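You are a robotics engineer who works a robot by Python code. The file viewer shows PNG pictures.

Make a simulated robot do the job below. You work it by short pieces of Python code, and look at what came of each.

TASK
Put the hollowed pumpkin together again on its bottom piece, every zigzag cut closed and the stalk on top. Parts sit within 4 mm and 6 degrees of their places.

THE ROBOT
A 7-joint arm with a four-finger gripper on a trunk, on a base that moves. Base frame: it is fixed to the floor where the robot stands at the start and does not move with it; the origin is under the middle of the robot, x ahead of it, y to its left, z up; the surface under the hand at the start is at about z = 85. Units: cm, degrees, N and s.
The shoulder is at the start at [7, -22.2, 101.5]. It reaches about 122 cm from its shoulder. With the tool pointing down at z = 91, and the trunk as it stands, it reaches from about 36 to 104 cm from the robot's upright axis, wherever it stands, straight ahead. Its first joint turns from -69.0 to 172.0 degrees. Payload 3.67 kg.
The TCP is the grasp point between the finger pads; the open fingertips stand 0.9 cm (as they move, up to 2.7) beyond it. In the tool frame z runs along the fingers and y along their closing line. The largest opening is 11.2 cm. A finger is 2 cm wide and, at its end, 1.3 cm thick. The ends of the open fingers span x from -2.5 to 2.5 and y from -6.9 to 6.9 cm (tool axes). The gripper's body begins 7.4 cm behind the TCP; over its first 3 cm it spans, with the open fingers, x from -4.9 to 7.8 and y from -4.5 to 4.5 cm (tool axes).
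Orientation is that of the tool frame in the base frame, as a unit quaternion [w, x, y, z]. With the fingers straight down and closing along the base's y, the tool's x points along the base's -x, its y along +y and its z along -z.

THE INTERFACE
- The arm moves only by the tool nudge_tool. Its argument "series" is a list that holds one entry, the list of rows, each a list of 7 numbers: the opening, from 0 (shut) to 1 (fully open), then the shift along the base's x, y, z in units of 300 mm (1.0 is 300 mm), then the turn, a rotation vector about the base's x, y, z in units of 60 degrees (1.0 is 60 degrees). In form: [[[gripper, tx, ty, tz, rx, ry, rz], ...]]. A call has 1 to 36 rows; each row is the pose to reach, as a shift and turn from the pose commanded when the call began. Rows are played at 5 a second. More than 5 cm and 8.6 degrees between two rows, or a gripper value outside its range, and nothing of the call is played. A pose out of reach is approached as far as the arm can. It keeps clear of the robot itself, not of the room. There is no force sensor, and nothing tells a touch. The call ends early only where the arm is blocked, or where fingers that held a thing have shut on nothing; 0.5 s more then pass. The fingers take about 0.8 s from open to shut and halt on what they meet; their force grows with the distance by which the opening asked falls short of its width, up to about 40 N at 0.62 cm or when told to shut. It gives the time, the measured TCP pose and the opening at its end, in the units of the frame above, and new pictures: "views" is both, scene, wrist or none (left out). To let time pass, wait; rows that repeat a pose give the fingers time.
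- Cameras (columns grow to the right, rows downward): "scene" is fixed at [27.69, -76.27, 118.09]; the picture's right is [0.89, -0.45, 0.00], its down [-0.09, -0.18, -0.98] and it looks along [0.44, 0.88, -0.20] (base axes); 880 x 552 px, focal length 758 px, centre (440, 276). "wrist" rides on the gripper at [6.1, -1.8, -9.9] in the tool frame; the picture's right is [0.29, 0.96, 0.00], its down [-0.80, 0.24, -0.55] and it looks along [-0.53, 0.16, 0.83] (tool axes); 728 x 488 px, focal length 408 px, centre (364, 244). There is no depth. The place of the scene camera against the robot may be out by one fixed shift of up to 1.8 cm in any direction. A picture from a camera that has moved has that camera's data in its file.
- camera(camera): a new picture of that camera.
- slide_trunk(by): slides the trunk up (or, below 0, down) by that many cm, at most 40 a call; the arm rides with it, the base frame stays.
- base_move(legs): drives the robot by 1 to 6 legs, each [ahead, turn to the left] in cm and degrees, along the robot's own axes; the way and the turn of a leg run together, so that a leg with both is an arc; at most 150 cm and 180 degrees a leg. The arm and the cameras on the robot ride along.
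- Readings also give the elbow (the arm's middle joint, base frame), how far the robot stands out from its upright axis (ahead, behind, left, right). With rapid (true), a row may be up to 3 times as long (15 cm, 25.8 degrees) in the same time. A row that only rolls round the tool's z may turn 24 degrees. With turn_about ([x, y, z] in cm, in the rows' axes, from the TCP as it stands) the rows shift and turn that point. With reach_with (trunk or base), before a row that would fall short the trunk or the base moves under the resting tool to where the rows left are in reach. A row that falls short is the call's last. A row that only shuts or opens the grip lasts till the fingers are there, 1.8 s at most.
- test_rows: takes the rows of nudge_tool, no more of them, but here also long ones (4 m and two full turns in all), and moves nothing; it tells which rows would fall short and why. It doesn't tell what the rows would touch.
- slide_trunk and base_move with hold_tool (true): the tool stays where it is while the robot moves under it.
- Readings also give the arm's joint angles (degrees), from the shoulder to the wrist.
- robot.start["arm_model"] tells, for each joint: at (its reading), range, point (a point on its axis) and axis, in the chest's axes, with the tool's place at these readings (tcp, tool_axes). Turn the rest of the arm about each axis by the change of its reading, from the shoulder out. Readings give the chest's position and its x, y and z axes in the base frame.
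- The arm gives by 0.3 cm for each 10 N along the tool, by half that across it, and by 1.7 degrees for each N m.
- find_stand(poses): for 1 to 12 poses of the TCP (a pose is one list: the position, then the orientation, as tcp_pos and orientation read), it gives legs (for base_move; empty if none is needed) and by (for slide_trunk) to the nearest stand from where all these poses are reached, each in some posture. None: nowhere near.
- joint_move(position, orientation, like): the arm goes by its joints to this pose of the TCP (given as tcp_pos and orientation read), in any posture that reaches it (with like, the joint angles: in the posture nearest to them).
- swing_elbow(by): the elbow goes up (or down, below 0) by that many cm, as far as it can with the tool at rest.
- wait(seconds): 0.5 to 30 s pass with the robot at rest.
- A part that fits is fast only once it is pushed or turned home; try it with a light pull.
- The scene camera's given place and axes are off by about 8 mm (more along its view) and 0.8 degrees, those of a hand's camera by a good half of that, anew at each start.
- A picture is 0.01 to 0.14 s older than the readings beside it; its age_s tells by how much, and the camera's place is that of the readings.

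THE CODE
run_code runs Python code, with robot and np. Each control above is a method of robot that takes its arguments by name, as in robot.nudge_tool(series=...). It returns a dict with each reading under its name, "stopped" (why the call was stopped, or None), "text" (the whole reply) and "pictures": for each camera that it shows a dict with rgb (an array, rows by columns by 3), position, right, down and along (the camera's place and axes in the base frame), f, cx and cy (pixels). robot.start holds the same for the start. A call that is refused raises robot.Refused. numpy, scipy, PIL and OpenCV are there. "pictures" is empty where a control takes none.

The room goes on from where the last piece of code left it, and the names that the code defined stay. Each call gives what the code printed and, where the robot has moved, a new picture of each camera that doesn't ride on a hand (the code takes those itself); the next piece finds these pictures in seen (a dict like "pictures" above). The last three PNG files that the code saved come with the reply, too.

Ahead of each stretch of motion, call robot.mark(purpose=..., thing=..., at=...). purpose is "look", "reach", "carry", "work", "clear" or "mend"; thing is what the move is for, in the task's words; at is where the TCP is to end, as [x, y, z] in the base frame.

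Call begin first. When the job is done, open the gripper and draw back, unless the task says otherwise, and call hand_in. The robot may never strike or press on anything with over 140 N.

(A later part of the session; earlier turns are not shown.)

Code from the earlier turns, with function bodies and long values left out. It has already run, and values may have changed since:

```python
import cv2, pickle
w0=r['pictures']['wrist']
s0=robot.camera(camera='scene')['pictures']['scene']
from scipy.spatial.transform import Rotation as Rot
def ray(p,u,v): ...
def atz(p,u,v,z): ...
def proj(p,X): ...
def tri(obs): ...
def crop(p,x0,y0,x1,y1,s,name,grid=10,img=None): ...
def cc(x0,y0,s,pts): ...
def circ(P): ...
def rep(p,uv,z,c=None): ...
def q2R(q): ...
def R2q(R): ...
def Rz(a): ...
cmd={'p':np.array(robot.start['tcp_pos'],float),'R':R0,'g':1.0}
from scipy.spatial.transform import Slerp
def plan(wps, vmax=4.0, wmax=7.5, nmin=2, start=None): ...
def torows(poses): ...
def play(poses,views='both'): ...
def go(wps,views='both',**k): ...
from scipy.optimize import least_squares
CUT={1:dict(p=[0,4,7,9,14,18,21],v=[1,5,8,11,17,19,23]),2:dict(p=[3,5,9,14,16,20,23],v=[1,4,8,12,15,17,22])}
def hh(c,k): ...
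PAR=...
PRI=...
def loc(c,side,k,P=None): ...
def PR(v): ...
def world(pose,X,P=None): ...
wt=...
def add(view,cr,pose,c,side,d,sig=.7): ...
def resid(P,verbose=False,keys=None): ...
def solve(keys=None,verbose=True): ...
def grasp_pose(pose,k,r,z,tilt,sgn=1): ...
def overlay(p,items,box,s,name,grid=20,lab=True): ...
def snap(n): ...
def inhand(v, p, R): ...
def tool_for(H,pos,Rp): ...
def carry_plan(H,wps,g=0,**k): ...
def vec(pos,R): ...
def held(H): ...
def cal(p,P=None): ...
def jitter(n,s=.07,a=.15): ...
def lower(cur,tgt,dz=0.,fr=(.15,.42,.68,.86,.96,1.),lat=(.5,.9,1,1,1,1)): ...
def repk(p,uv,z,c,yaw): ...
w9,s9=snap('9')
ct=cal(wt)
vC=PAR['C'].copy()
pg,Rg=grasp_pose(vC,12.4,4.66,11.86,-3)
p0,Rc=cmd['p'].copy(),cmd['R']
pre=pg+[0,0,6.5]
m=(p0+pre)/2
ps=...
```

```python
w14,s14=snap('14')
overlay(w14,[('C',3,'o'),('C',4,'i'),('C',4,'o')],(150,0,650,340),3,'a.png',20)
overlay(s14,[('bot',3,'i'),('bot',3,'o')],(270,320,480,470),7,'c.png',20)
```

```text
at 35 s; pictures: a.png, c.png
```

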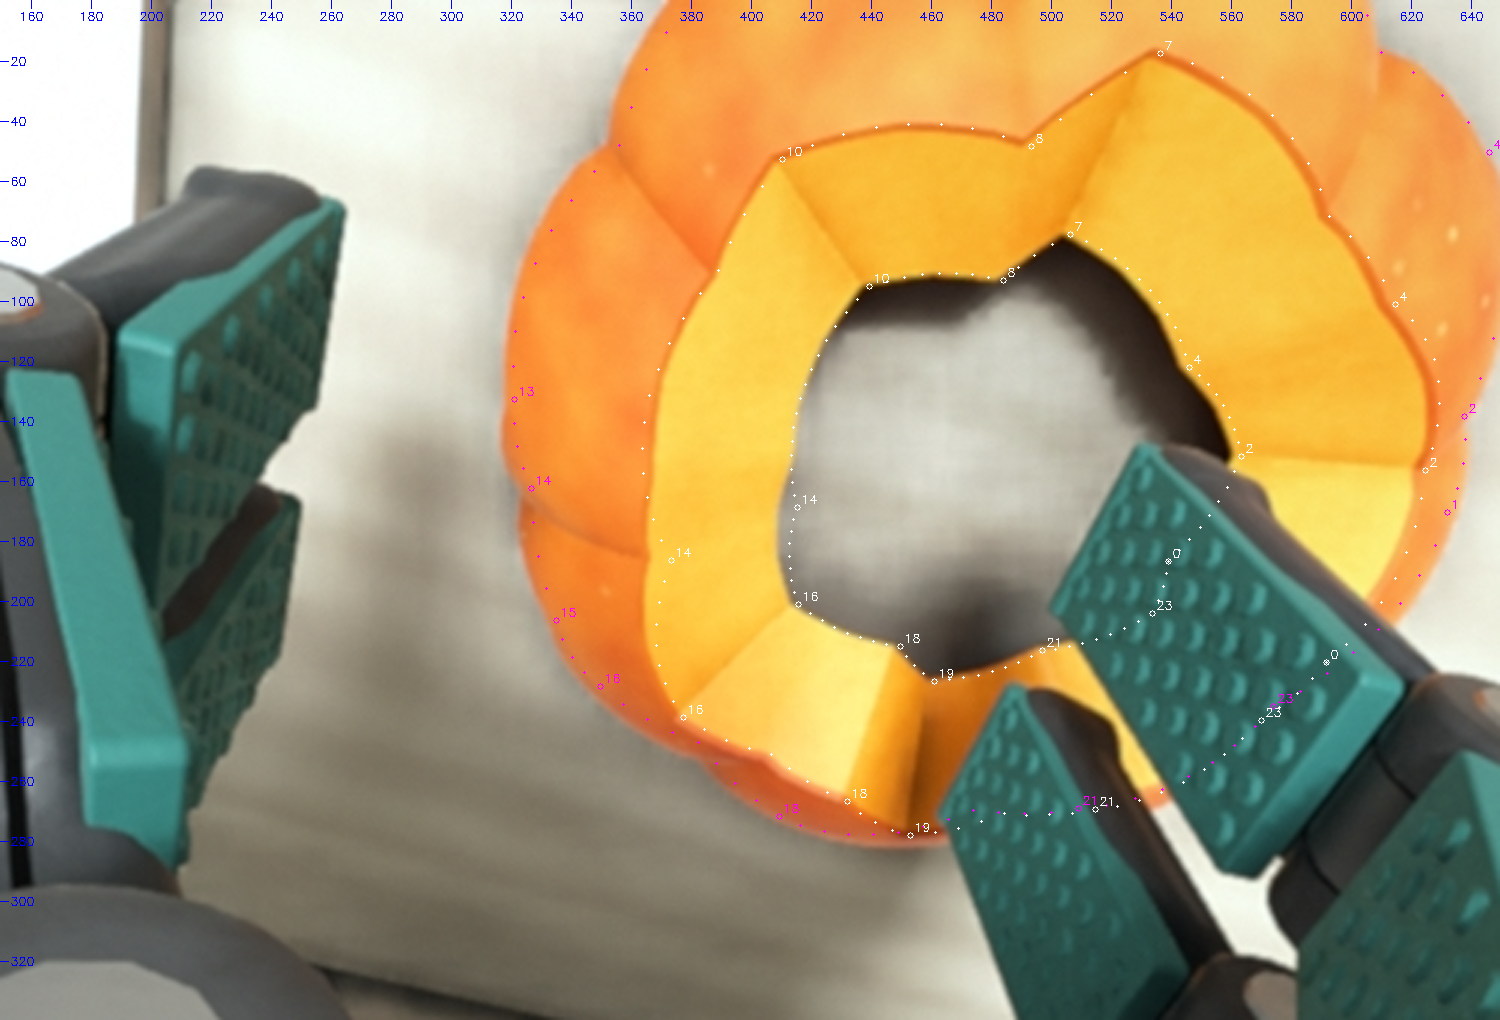

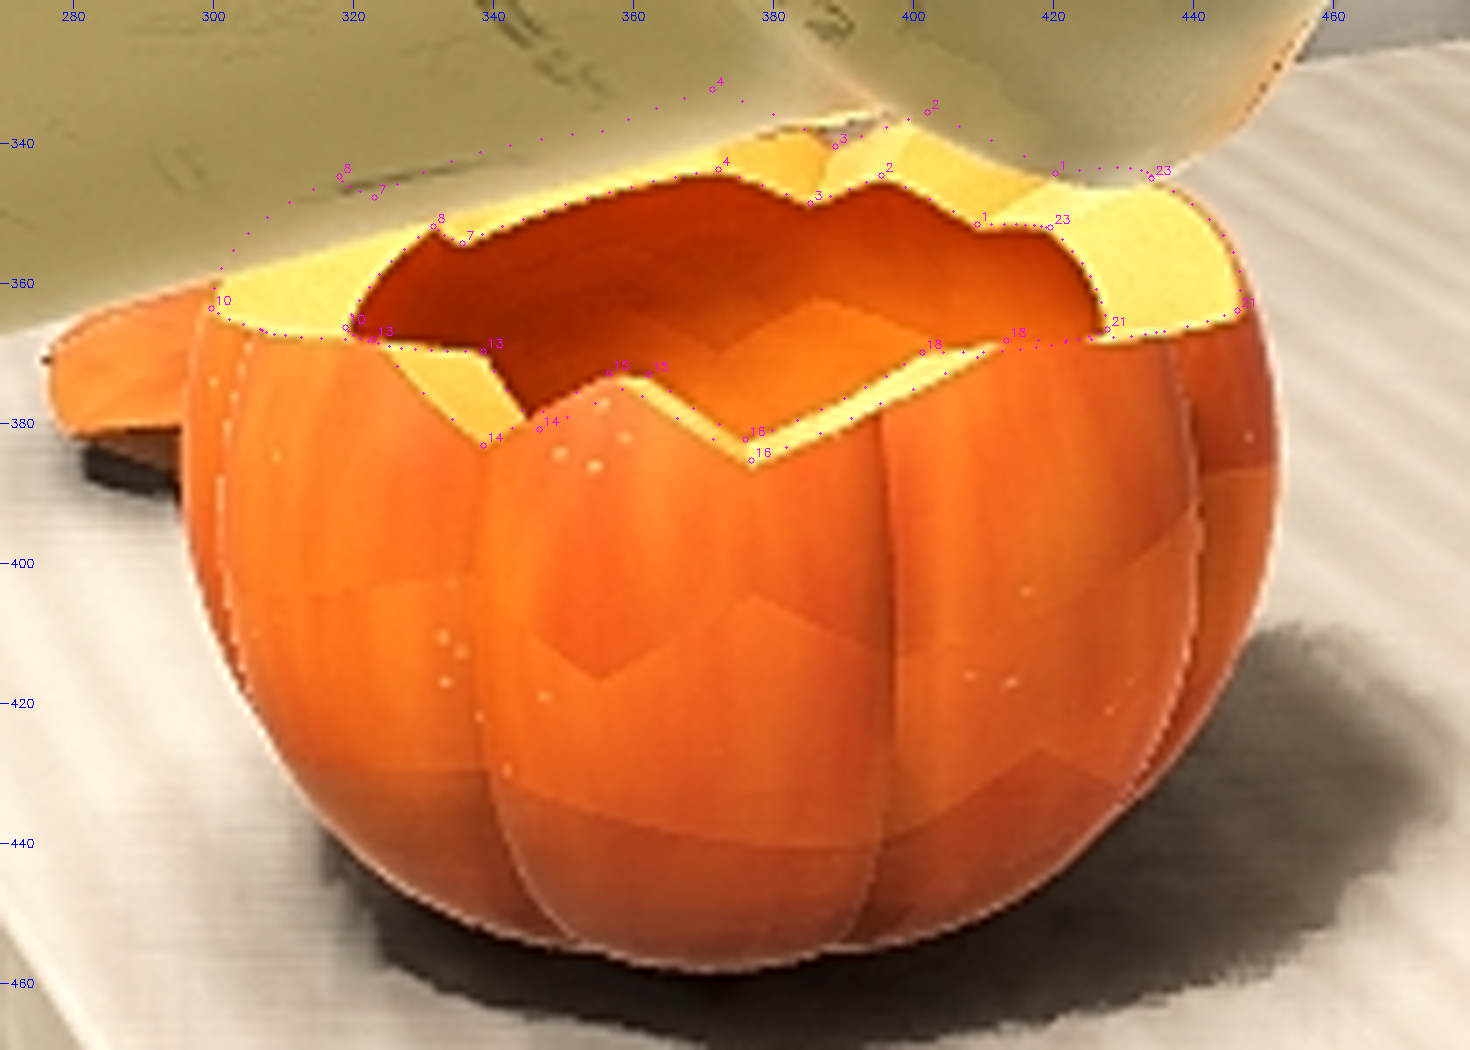

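```python
CUT[4]=dict(p=[0,4,8,13,18,21],v=[2,7,10,16,19,23])
jitter('w14')
add('w14',(150,0,3),'C',4,'i',{10:(862,284),8:(997,279),7:(1062,234),2:(1232,456),16:(790,603),18:(892,645),19:(925,680),21:(1037,650),4:(1183,368)})
add('w14',(150,0,3),'C',4,'o',{10:(775,157),8:(1024,144),7:(1152,51),2:(1418,468),16:(676,717),18:(840,798),19:(903,833),14:(650,557),11:(710,275),5:(1321,215),17:(770,757)})
add('w14',(150,0,3),'C',3,'o',{11:(609,143),5:(1378,53)},1.)
solve(['C','cut4','L','dw4','dw3b','dw2','dw14'],['C'])
vC=PAR['C'].copy();vC[3:5]=0
for k0 in(12.3,12.5,12.7):
    pg,Rg=grasp_pose(vC,k0,4.66,11.86,-3)
    ks=np.arange(k0-7,k0+7,.02);I=Rg.inv().apply(world(vC,loc(4,'i',ks))-pg);O=Rg.inv().apply(world(vC,loc(3,'o',ks))-pg)
    print(k0)
    for sg in(1,-1):
        m=(I[:,0]*sg>0)&(I[:,0]*sg<=2.5)&(np.abs(ks-k0)<5.5);j=np.argmax(np.where(m,I[:,1],-99))
        m2=(O[:,0]*sg>.5)&(O[:,0]*sg<=2.5);j2=np.argmin(np.where(m2,O[:,1],99))
        m3=(I[:,0]*sg>0)&(I[:,1]>4)&(I[:,1]<5.3)
        print('  inner',I[j].round(2),'outer',O[j2].round(2),'entry clearance',(np.abs(I[m3,0]).min()-2.5).round(2))
```

```text
s0 C 3 o rms 0.39 {}
w2 C 3 o rms 0.74 {}
w3b C 3 o rms 0.91 {}
w4 C 3 o rms 0.96 {}
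w4 C 4 i rms 0.59 {}
w4 C 4 o rms 0.91 {23: [1.1, 2.0]}
w3b C 4 o rms 1.22 {0: [2.2, 2.0]}
w3b C 4 i rms 0.47 {}
w2 C 4 o rms 0.43 {}
w2 C 4 i rms 0.42 {}
s0 C 4 o rms 0.38 {}
s0 C 4 i rms 0.63 {}
s0 C 4 o rms 1.12 {}
w14 C 4 i rms 0.36 {}
w14 C 4 o rms 0.56 {}
w14 C 3 o rms 0.93 {}
C [ 76.58 -19.51  76.06   0.07  -0.07  83.03] +- [0.05 0.05 0.03 0.18 0.17 0.1 ]
cut4 [ 3.49 10.82  2.94 11.06  5.71 12.11  5.   12.64  0.23  0.13] +- [0.01 0.03 0.01 0.03 0.01 0.03 0.02 0.04 0.01 0.02]
L [ 55.07  16.01  74.18   0.2   -0.02 164.57] +- [0.1  0.07 0.04 0.32 0.46 0.19]
dw4 [-0.08  0.01  0.03  0.01  0.08 -0.02] +- [0.05 0.05 0.06 0.13 0.12 0.11]
dw3b [ 0.06  0.    0.03 -0.07 -0.02  0.05] +- [0.05 0.05 0.05 0.14 0.14 0.14]
dw2 [ 0.01 -0.08 -0.09 -0.06  0.02 -0.11] +- [0.06 0.06 0.07 0.12 0.11 0.12]
dw14 [-0.03  0.05 -0.02  0.08  0.02  0.08] +- [0.04 0.05 0.04 0.13 0.12 0.11]
12.3
  inner [2.5  2.77 0.75] outer [ 0.5  -2.62  1.99] entry clearance 0.68
  inner [-2.49  2.42  0.87] outer [-0.5  -2.61  1.79] entry clearance 0.43
12.5
  inner [2.5  2.62 0.8 ] outer [ 0.5  -2.64  1.91] entry clearance 0.71
  inner [-2.49  2.37  0.89] outer [-0.54 -2.56  1.71] entry clearance 0.41
12.7
  inner [2.5  2.48 0.85] outer [ 0.5  -2.63  1.83] entry clearance 0.61
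  inner [-2.49  2.33  0.9 ] outer [-0.53 -2.5   1.65] entry clearance 0.39
at 35 s; pictures: none, as the robot has not moved
```

```python
pg,Rg=grasp_pose(vC,12.55,4.70,11.86,-3)
robot.mark(purpose='reach',thing='third ring of the pumpkin',at=pg.tolist())
r=go([(pg+[0,0,3.5],Rg,.71),(pg,Rg,.71)],views='none',vmax=1.4)
```

```text
log 16 rows 6 stopped None tcp [76.85, -24.23, 88.08] err [ 0.17 -0.02  0.16] [-0.09 -0.2  -0.13] w 8.01 q [114.0, 45.5, 66.7, 99.6, 103.4, 84.2, -131.3] elbow [42.77, -56.68, 116.0]
at 37 s; pictures: scene
```

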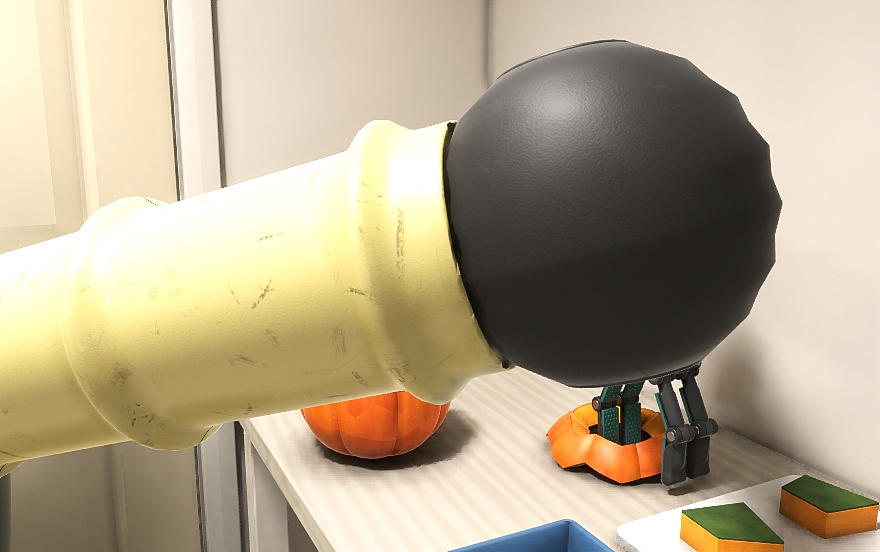

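```python
w15,s15=snap('15')
overlay(w15,[('C',3,'o'),('C',4,'i'),('C',4,'o')],(200,0,728,400),3,'a.png',20)
overlay(s15,[('C',3,'o')],(535,390,725,505),8,'c.png',20)
```

```text
at 37 s; pictures: a.png, c.png
```

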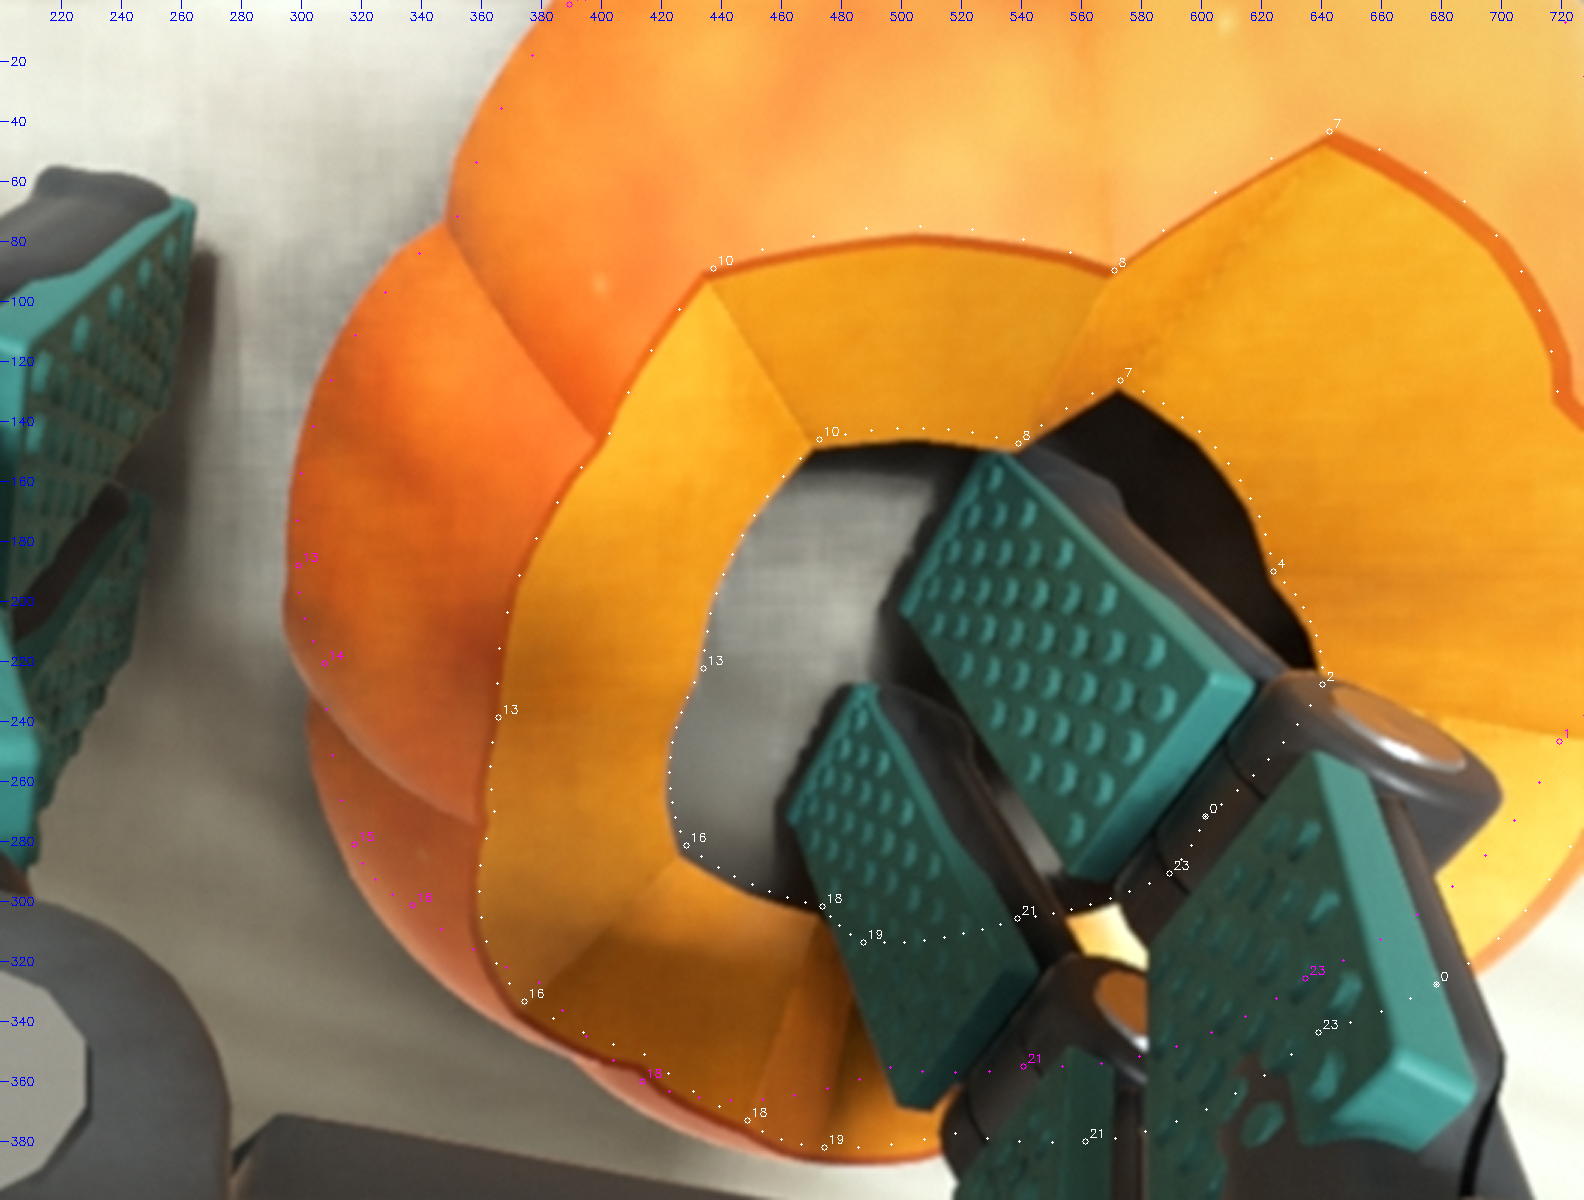

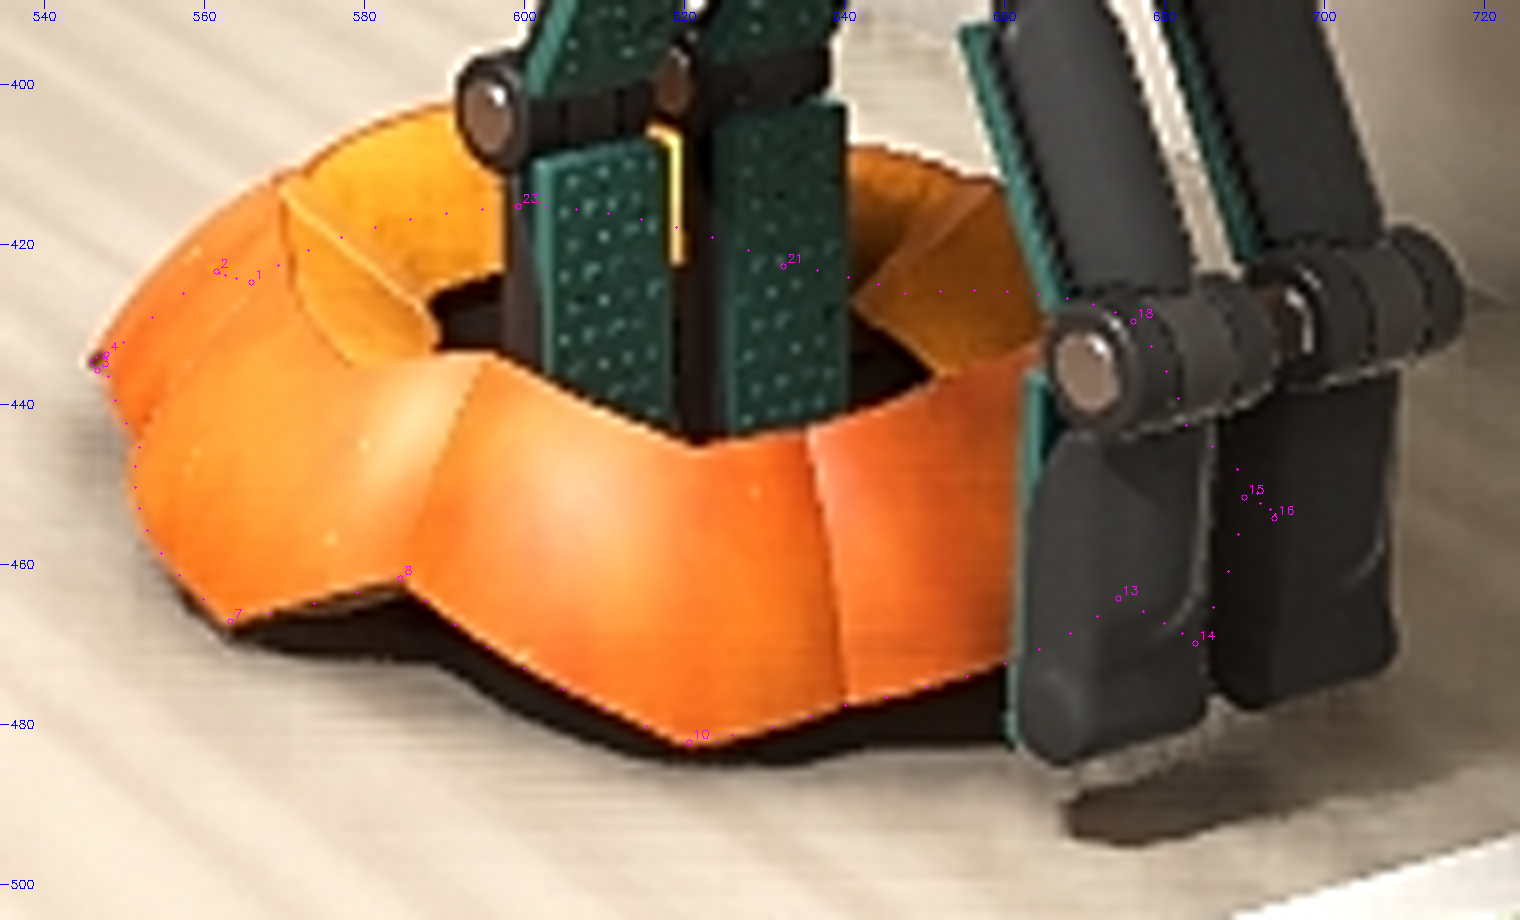

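```python
def fit_tool(items,cr,H0):
    ct=cal(wt)
    X=np.concatenate([loc(c,s,list(d)) for c,s,d in items]);uv=np.concatenate([cc(*cr,list(d.values())) for c,s,d in items])
    f=lambda x:(proj(ct,(Rot.from_rotvec(x[3:])*H0[1]).apply(X)+x[:3])-uv).ravel()
    s=least_squares(f,np.r_[H0[0],0,0,0],loss='soft_l1',f_scale=1.5)
    print('rms',np.sqrt((s.fun**2).mean()).round(2),'dp',(s.x[:3]-H0[0]).round(2),'dR',np.degrees(s.x[3:]).round(2))
    return s.x[:3],Rot.from_rotvec(s.x[3:])*H0[1]
H=fit_tool([(4,'i',{10:(812,450),8:(1012,452),7:(1118,389),16:(678,853),2:(1316,670)}),(4,'o',{10:(706,276),8:(1110,273),7:(1330,135),5:(1565,395),11:(598,442),14:(478,823),17:(637,1066),16:(515,1010)}),(3,'o',{11:(446,222)})],(200,0,3),inhand(vC,pg,Rg))
def contacts(H,k0=12.5):
    ks=np.arange(k0-7,k0+7,.02);I=H[1].apply(loc(4,'i',ks))+H[0];O=H[1].apply(loc(3,'o',ks))+H[0]
    for sg in(1,-1):
        m=(I[:,0]*sg>0)&(I[:,0]*sg<=2.5)&(np.abs(ks-k0)<5.5);j=np.argmax(np.where(m,I[:,1],-99))
        m2=(O[:,0]*sg>.5)&(O[:,0]*sg<=2.5);j2=np.argmin(np.where(m2,O[:,1],99))
        print('  inner',I[j].round(2),'outer',O[j2].round(2))
contacts(H)
```

```text
rms 1.54 dp [ 0.15 -0.17  0.13] dR [ 0.39  0.28 -0.17]
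  inner [2.49 2.32 0.95] outer [ 0.52 -2.71  1.95]
  inner [-2.49  2.37  1.02] outer [-0.52 -2.6   1.76]
at 37 s; pictures: none, as the robot has not moved
```

```python
r=play([(pg,Rg,g) for g in(.58,.48,.41,.34)],'none')
```

```text
log 17 rows 4 stopped None tcp [76.83, -24.2, 88.13] err [0.15 0.01 0.21] [-0.09 -0.09 -0.24] w 5.0 q [114.0, 45.5, 66.7, 99.5, 103.4, 84.2, -131.3] elbow [42.99, -56.88, 115.88]
at 38 s; pictures: scene
```

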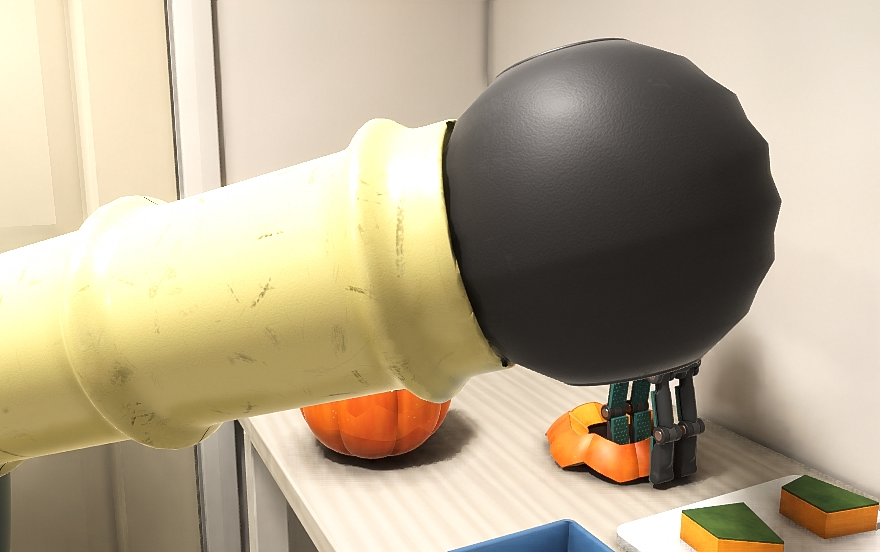

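```python
w16,s16=snap('16')
overlay(w16,[('C',3,'o'),('C',4,'i'),('C',4,'o')],(200,0,728,400),3,'a.png',20)
overlay(s16,[('C',3,'o'),('C',4,'o')],(535,390,725,505),8,'c.png',20)
```

```text
at 38 s; pictures: a.png, c.png
```

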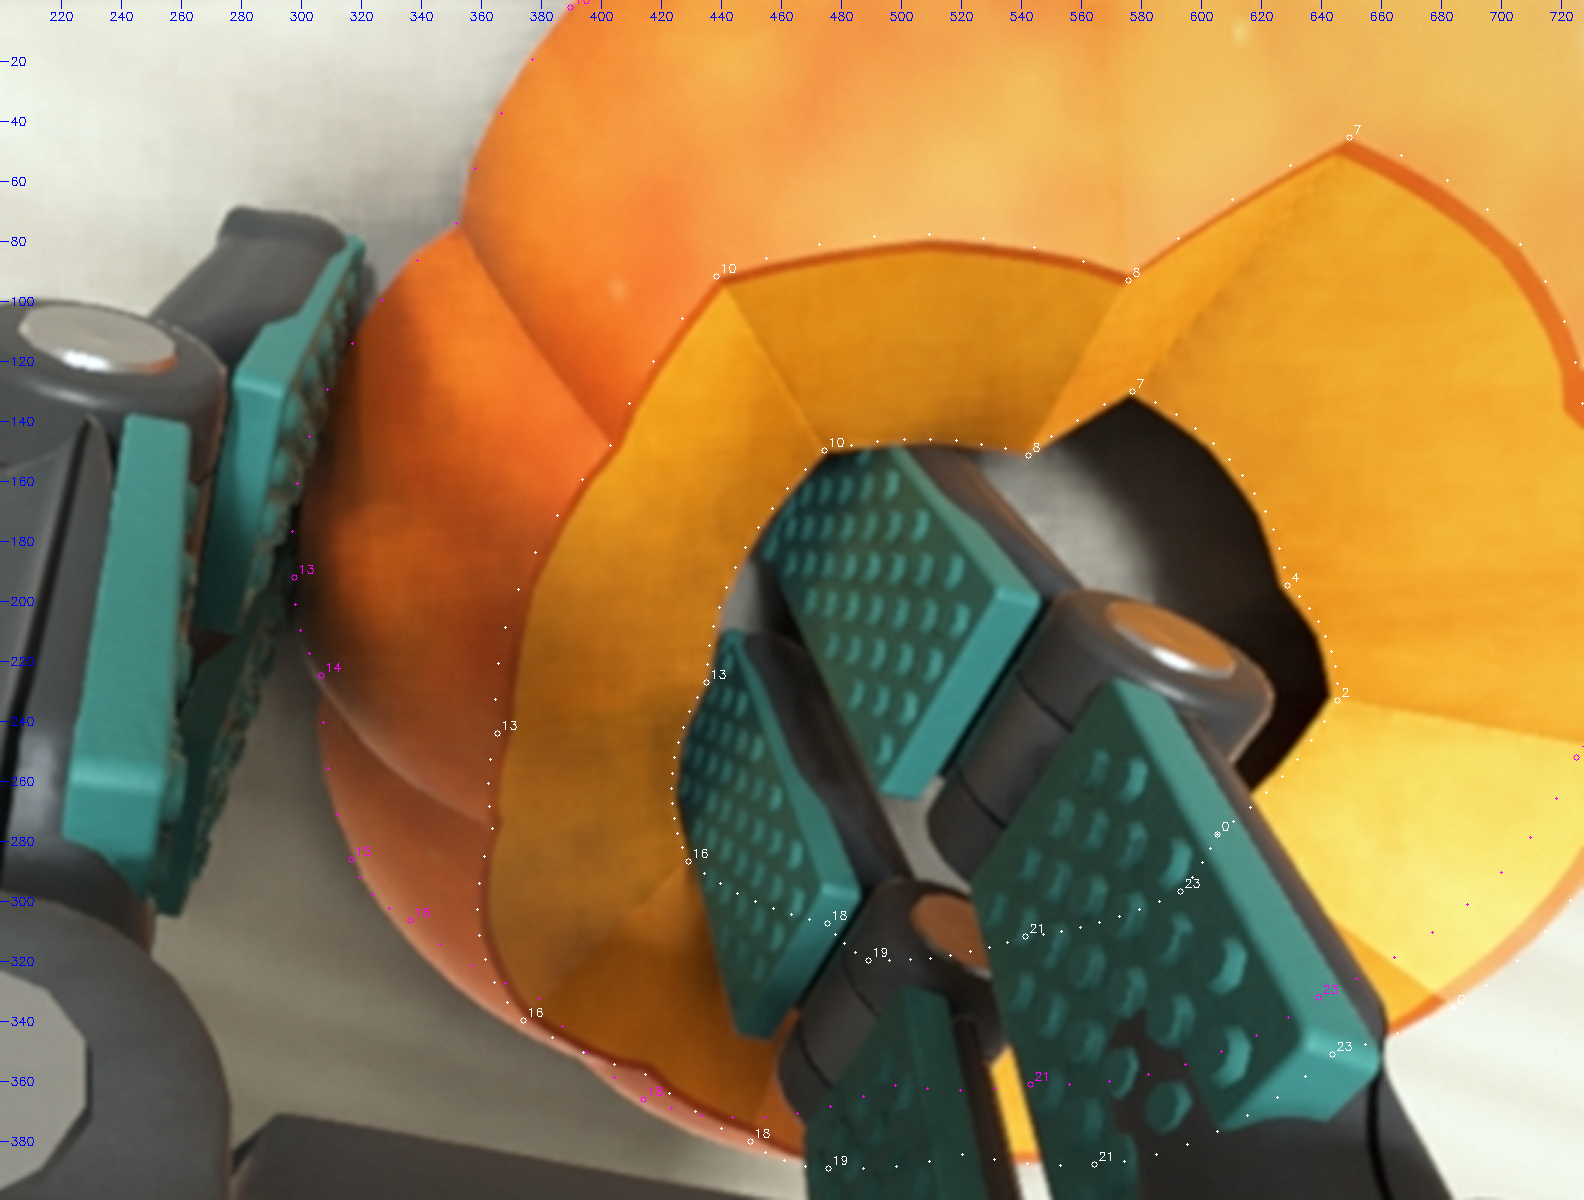

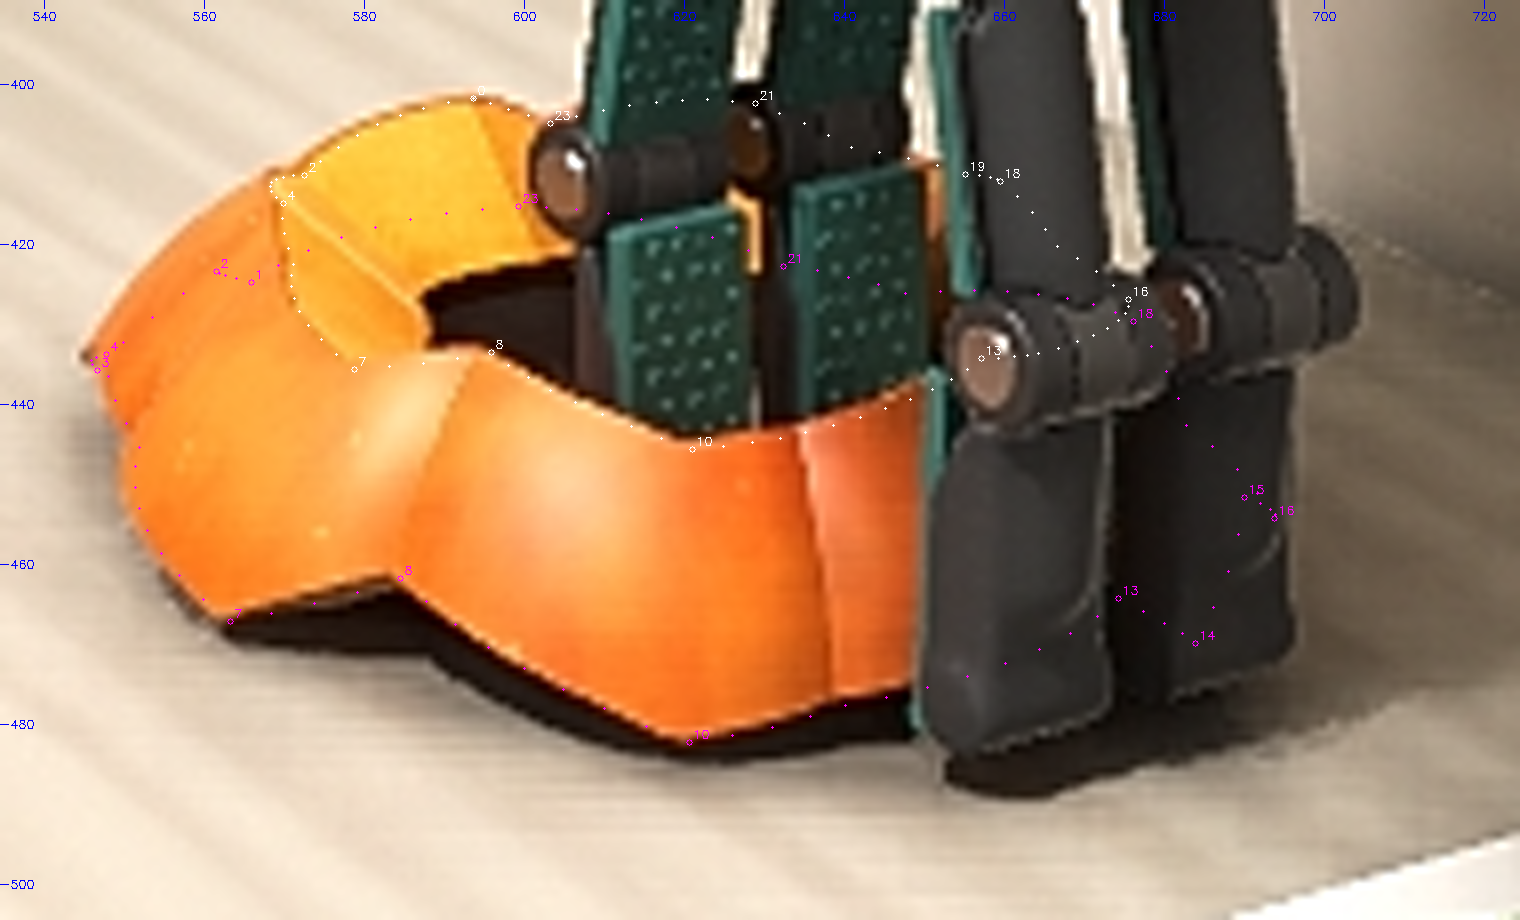

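```python
itemsC=[(4,'i',{10:(826,452),8:(1025,454),7:(1130,395),2:(1330,696)}),(4,'o',{10:(723,279),8:(1123,279),7:(1343,144),5:(1573,403),11:(617,444),14:(497,826),17:(643,1066),16:(528,1010)}),(3,'o',{11:(461,226)})]
H=fit_tool(itemsC,(200,0,3),H);contacts(H)
def shifts(a,b,pts,h=14,s=25):
    out=[]
    A,B=[cv2.magnitude(cv2.Sobel(g,cv2.CV_32F,1,0),cv2.Sobel(g,cv2.CV_32F,0,1)) for g in (cv2.cvtColor(x['rgb'],cv2.COLOR_RGB2GRAY) for x in(a,b))]
    for u,v in pts:
        m=cv2.matchTemplate(B[v-h-s:v+h+s,u-h-s:u+h+s],A[v-h:v+h,u-h:u+h],cv2.TM_CCOEFF_NORMED);_,_,_,l=cv2.minMaxLoc(m);out.append((l[0]-s,l[1]-s))
    return np.array(out)
a=held(H);b=PAR['bot'];print(a)
end=tool_for(H,b[:3],Rz(b[5]))[0]
robot.mark(purpose='carry',thing='third ring of the pumpkin',at=end.tolist())
r=play([(pg+[0,0,dz],Rg,.34) for dz in(.4,1.2,2.2)],'wrist')
sh=shifts(w16,r['pictures']['wrist'],[(441,93),(576,132),(647,48)]);print(sh)
if np.abs(sh).max()<=4:
    a=held(H);m1=a[:3]*.8+b[:3]*.2;m1[2]=86.8;m2=a[:3]*.45+b[:3]*.55;m2[2]=88.4
    ps=carry_plan(H,[(m1,Rz(a[5]-22)),(m2,Rz(a[5]-45)),(b[:3]+[0,0,2.8],Rz(b[5]))],g=.34,vmax=2.3,wmax=6)
    print(robot.test_rows(series=[torows(ps)])['text'])
    r=play(ps,'none')
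```

```text
rms 0.67 dp [-0.1   0.26  0.02] dR [-0.55 -0.35  0.19]
  inner [2.5  2.54 1.  ] outer [ 0.51 -2.54  2.05]
  inner [-2.5   2.51  1.05] outer [-0.53 -2.43  1.85]
[ 76.52135446 -19.43036189  75.90870734   0.16902642  -0.06331701  83.01137666]
log 18 rows 3 stopped None tcp [76.67, -24.2, 90.21] err [-0.01  0.01  0.09] [-0.32 -0.2  -0.01] w 5.0 q [115.4, 45.4, 67.2, 99.1, 104.5, 85.7, -131.7] elbow [42.7, -56.83, 116.91]
[[0 0]
 [0 0]
 [0 0]]
every row is in reach
log 19 rows 15 stopped None tcp [50.26, -7.89, 99.76] err [ 0.1   0.01 -0.07] [-0.01  0.35 -0.03] w 5.0 q [134.1, 40.0, 68.3, 127.3, 124.8, 80.0, -31.9] elbow [37.93, -53.01, 129.89]
at 43 s; pictures: scene
```

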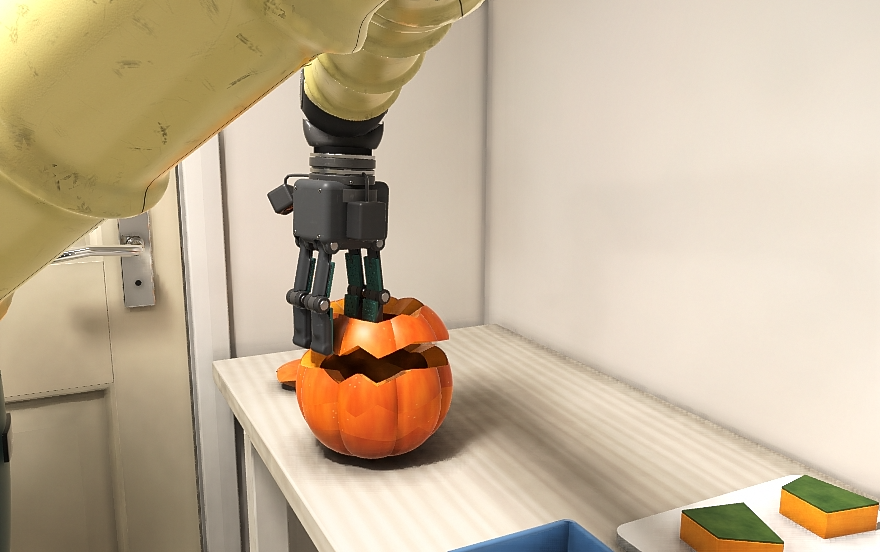

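```python
w17,s17=snap('17');PAR['C17']=held(H)
print(shifts(w16,w17,[(441,93),(576,132),(647,48)]))
overlay(w17,[('C17',4,'i'),('C17',4,'o'),('bot',3,'o')],(200,0,728,400),3,'a.png',20)
crop(s17,270,280,480,430,7,'b.png',20)
overlay(s17,[('C17',3,'o'),('C17',4,'o'),('bot',3,'o')],(270,280,480,430),7,'c.png',20)
```

```text
[[0 0]
 [0 0]
 [0 0]]
at 43 s; pictures: a.png, b.png, c.png
```

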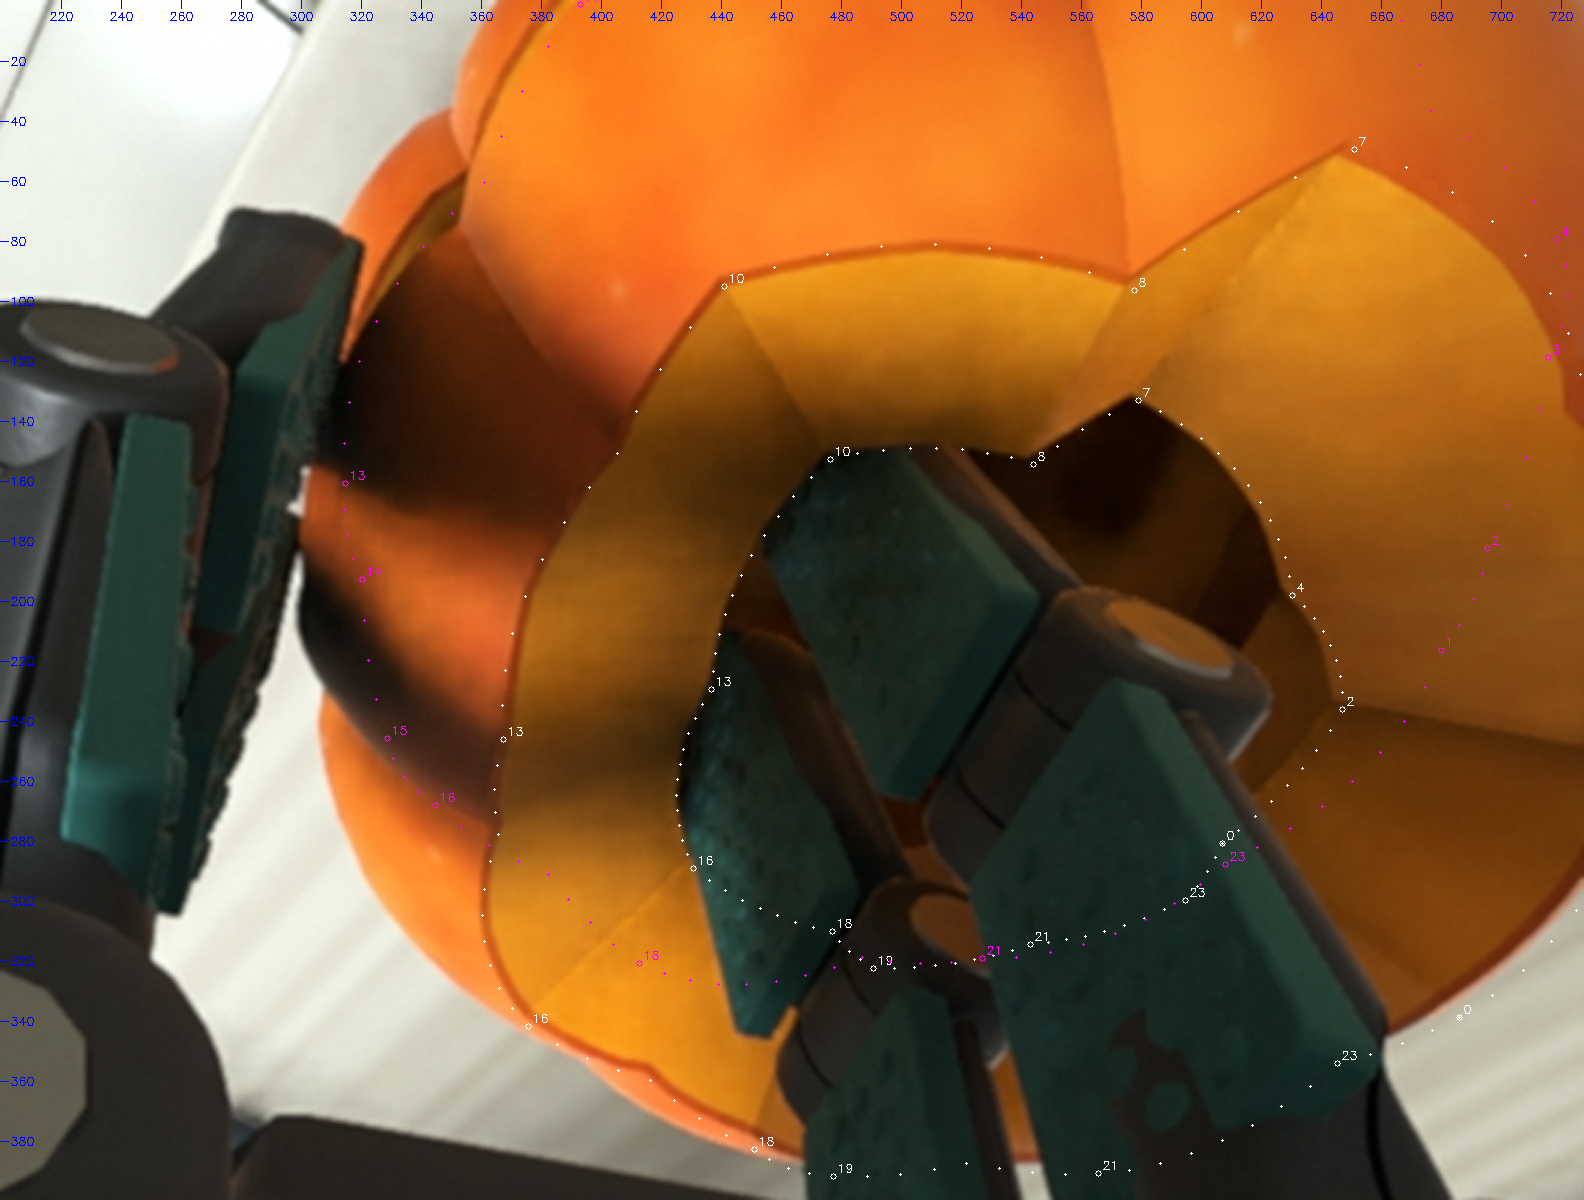

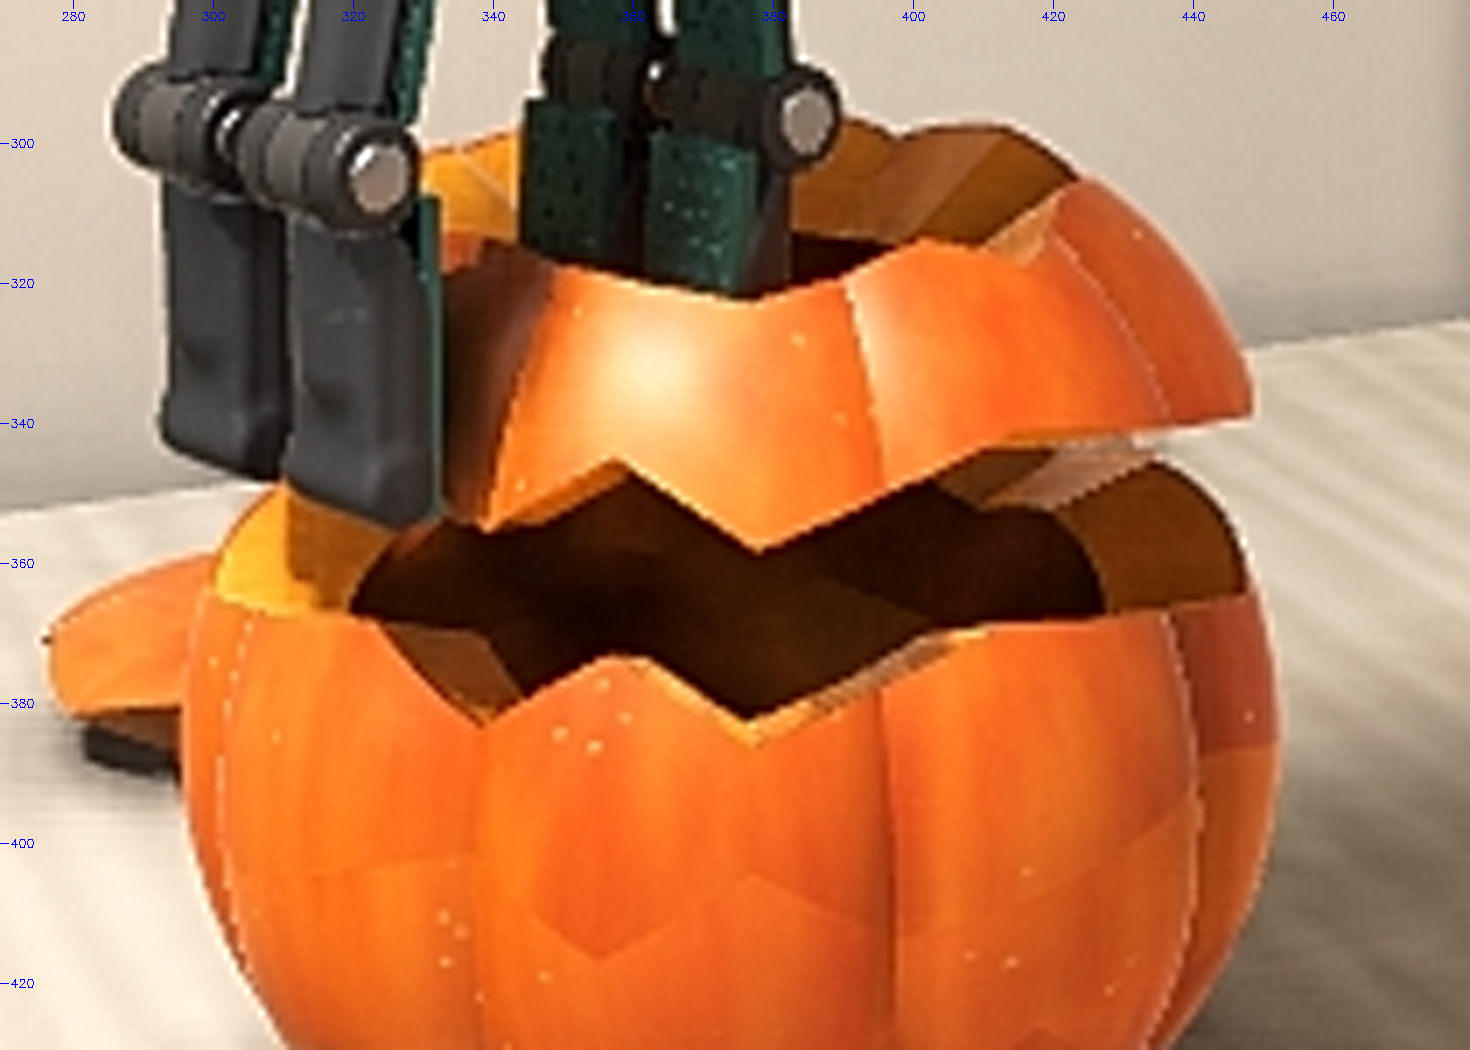

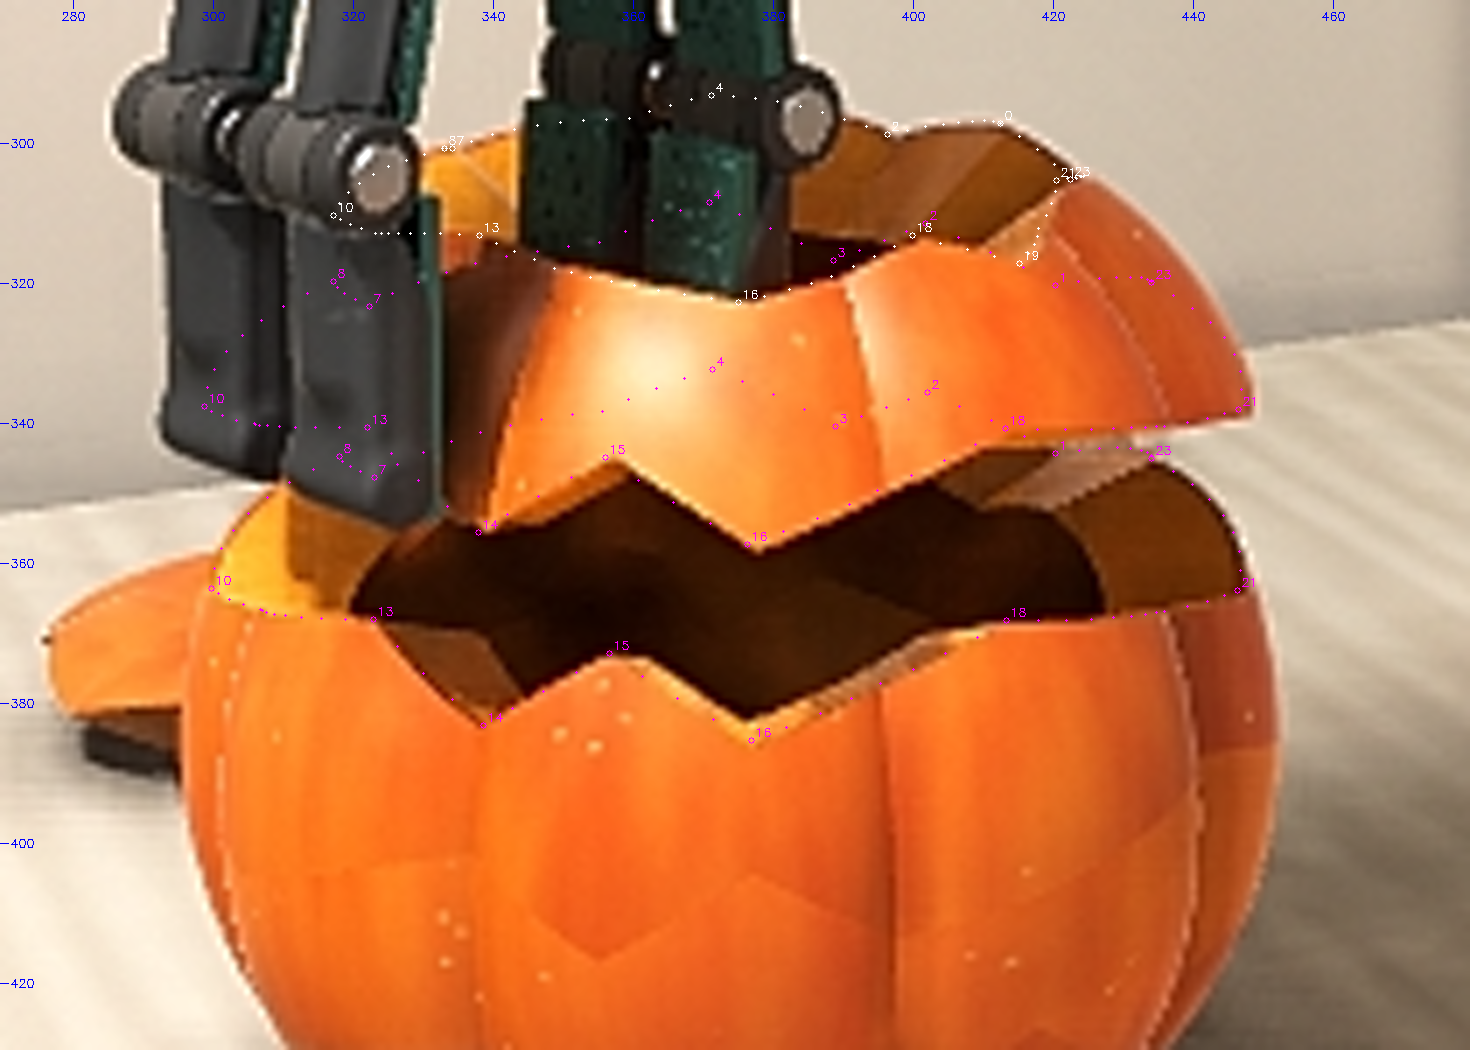

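```python
jitter('w17')
for c,s,d in itemsC: add('w17',(200,0,3),'C17',c,s,d,1.)
add('w17',(200,0,3),'bot',3,'o',{11:(470,168)},2.)
add('s17',(270,280,7),'C17',3,'o',{14:(485,532),15:(615,458),16:(758,552),21:(1253,414)})
add('s17',(270,280,7),'C17',4,'o',{16:(750,302),18:(922,239),19:(1028,264),2:(895,136),0:(1005,126)})
add('s17',(270,280,7),'bot',3,'o',{14:(486,728),15:(612,655),16:(753,744),21:(1245,592),13:(378,622),10:(214,590)})
solve(['C17','dw17'],['C17'])
b=PAR['bot'];az=np.radians(b[5]+15*12.5);er=np.array([np.cos(az),np.sin(az),0])
T=Rot.from_rotvec(np.cross(er,[0,0,1])*np.radians(1.3));piv=world(b,[0,0,9.8])
t=vec(piv+T.apply(b[:3]-piv)+[0,0,.25],T*PR(b))
print((world(t,loc(3,'o',[12.5,.5]))-world(b,loc(3,'o',[12.5,.5]))).round(2))
ps=lower(PAR['C17'],t,0)
robot.mark(purpose='carry',thing='third ring of the pumpkin',at=ps[-1][0].tolist())
r=play(ps,'none')
```

```text
w17 C17 4 i rms 0.55 {}
w17 C17 4 o rms 0.76 {}
w17 C17 3 o rms 0.41 {}
s17 C17 3 o rms 0.49 {}
s17 C17 4 o rms 0.28 {}
C17 [54.72 -6.32 87.74  0.01  0.22 10.6 ] +- [0.06 0.1  0.03 0.26 0.25 0.17]
dw17 [ 0.12 -0.03  0.09 -0.05 -0.16  0.05] +- [0.05 0.07 0.04 0.15 0.16 0.14]
[[ 0.01  0.    0.42]
 [-0.01 -0.    0.08]]
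log 20 rows 6 stopped None tcp [50.0, -7.93, 97.43] err [-0.09 -0.1  -0.  ] [ 0.01 -0.05  0.11] w 5.0 q [132.8, 39.5, 67.0, 128.1, 123.4, 78.7, -31.3] elbow [39.14, -52.83, 129.29]
at 44 s; pictures: scene
```

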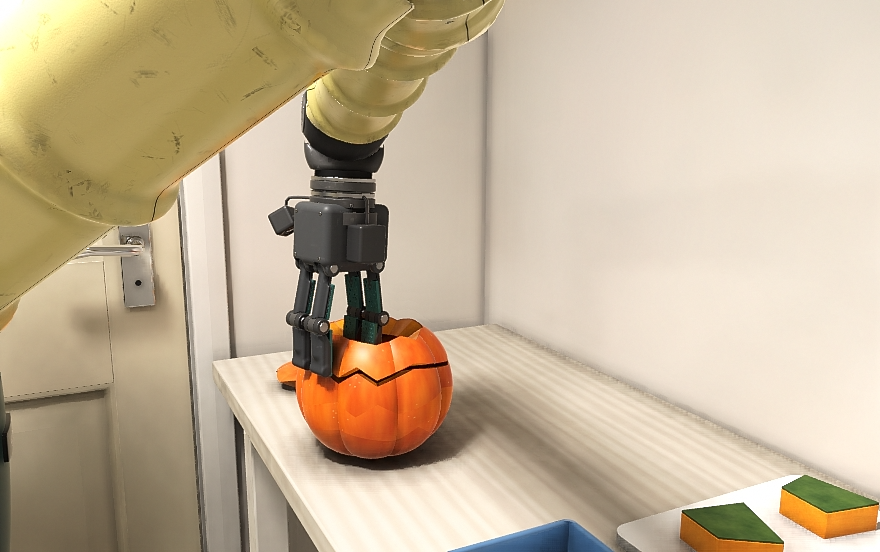

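```python
w18,s18=snap('18')
print(shifts(w16,w18,[(441,93),(576,132),(647,48)]))
crop(s18,270,295,480,465,7,'b.png',20)
overlay(w0,[('L',4,'o')],(240,40,310,110),14,'a.png',10)
l=PAR['L'];print(l,PAR['stalk'])
P=np.array([atz(cal(w0),u,v,90.78) for u,v in cc(200,0,7,[(447,474),(552,495),(568,605),(482,647),(403,560)])]);c=P.mean(0);d=P-c
print(c,np.hypot(d[:,0],d[:,1]),np.degrees(np.arctan2(d[:,1],d[:,0]))%360)
print('stalk base',tri([(cal(s0),315.5,364.5),(cal(w0),277,69.5)]))
```

```text
[[ 0  0]
 [ 0  0]
 [-7  4]]
[ 55.07208753  16.01136045  74.17818903   0.20036472  -0.02245208 164.56616703] [55.02749492 15.94909861 90.78439692]
[55.03794101 15.95981404 90.78      ] [0.99546527 1.06005419 1.0125604  1.05309152 1.03950951] [219.36308781 146.8204808   73.94674881   3.55447488 288.26467597]
stalk base (array([54.98183835, 15.95165548, 87.27485655]), [array([-0.,  0.]), array([-0. ,  0.1])])
at 44 s; pictures: b.png, a.png
```

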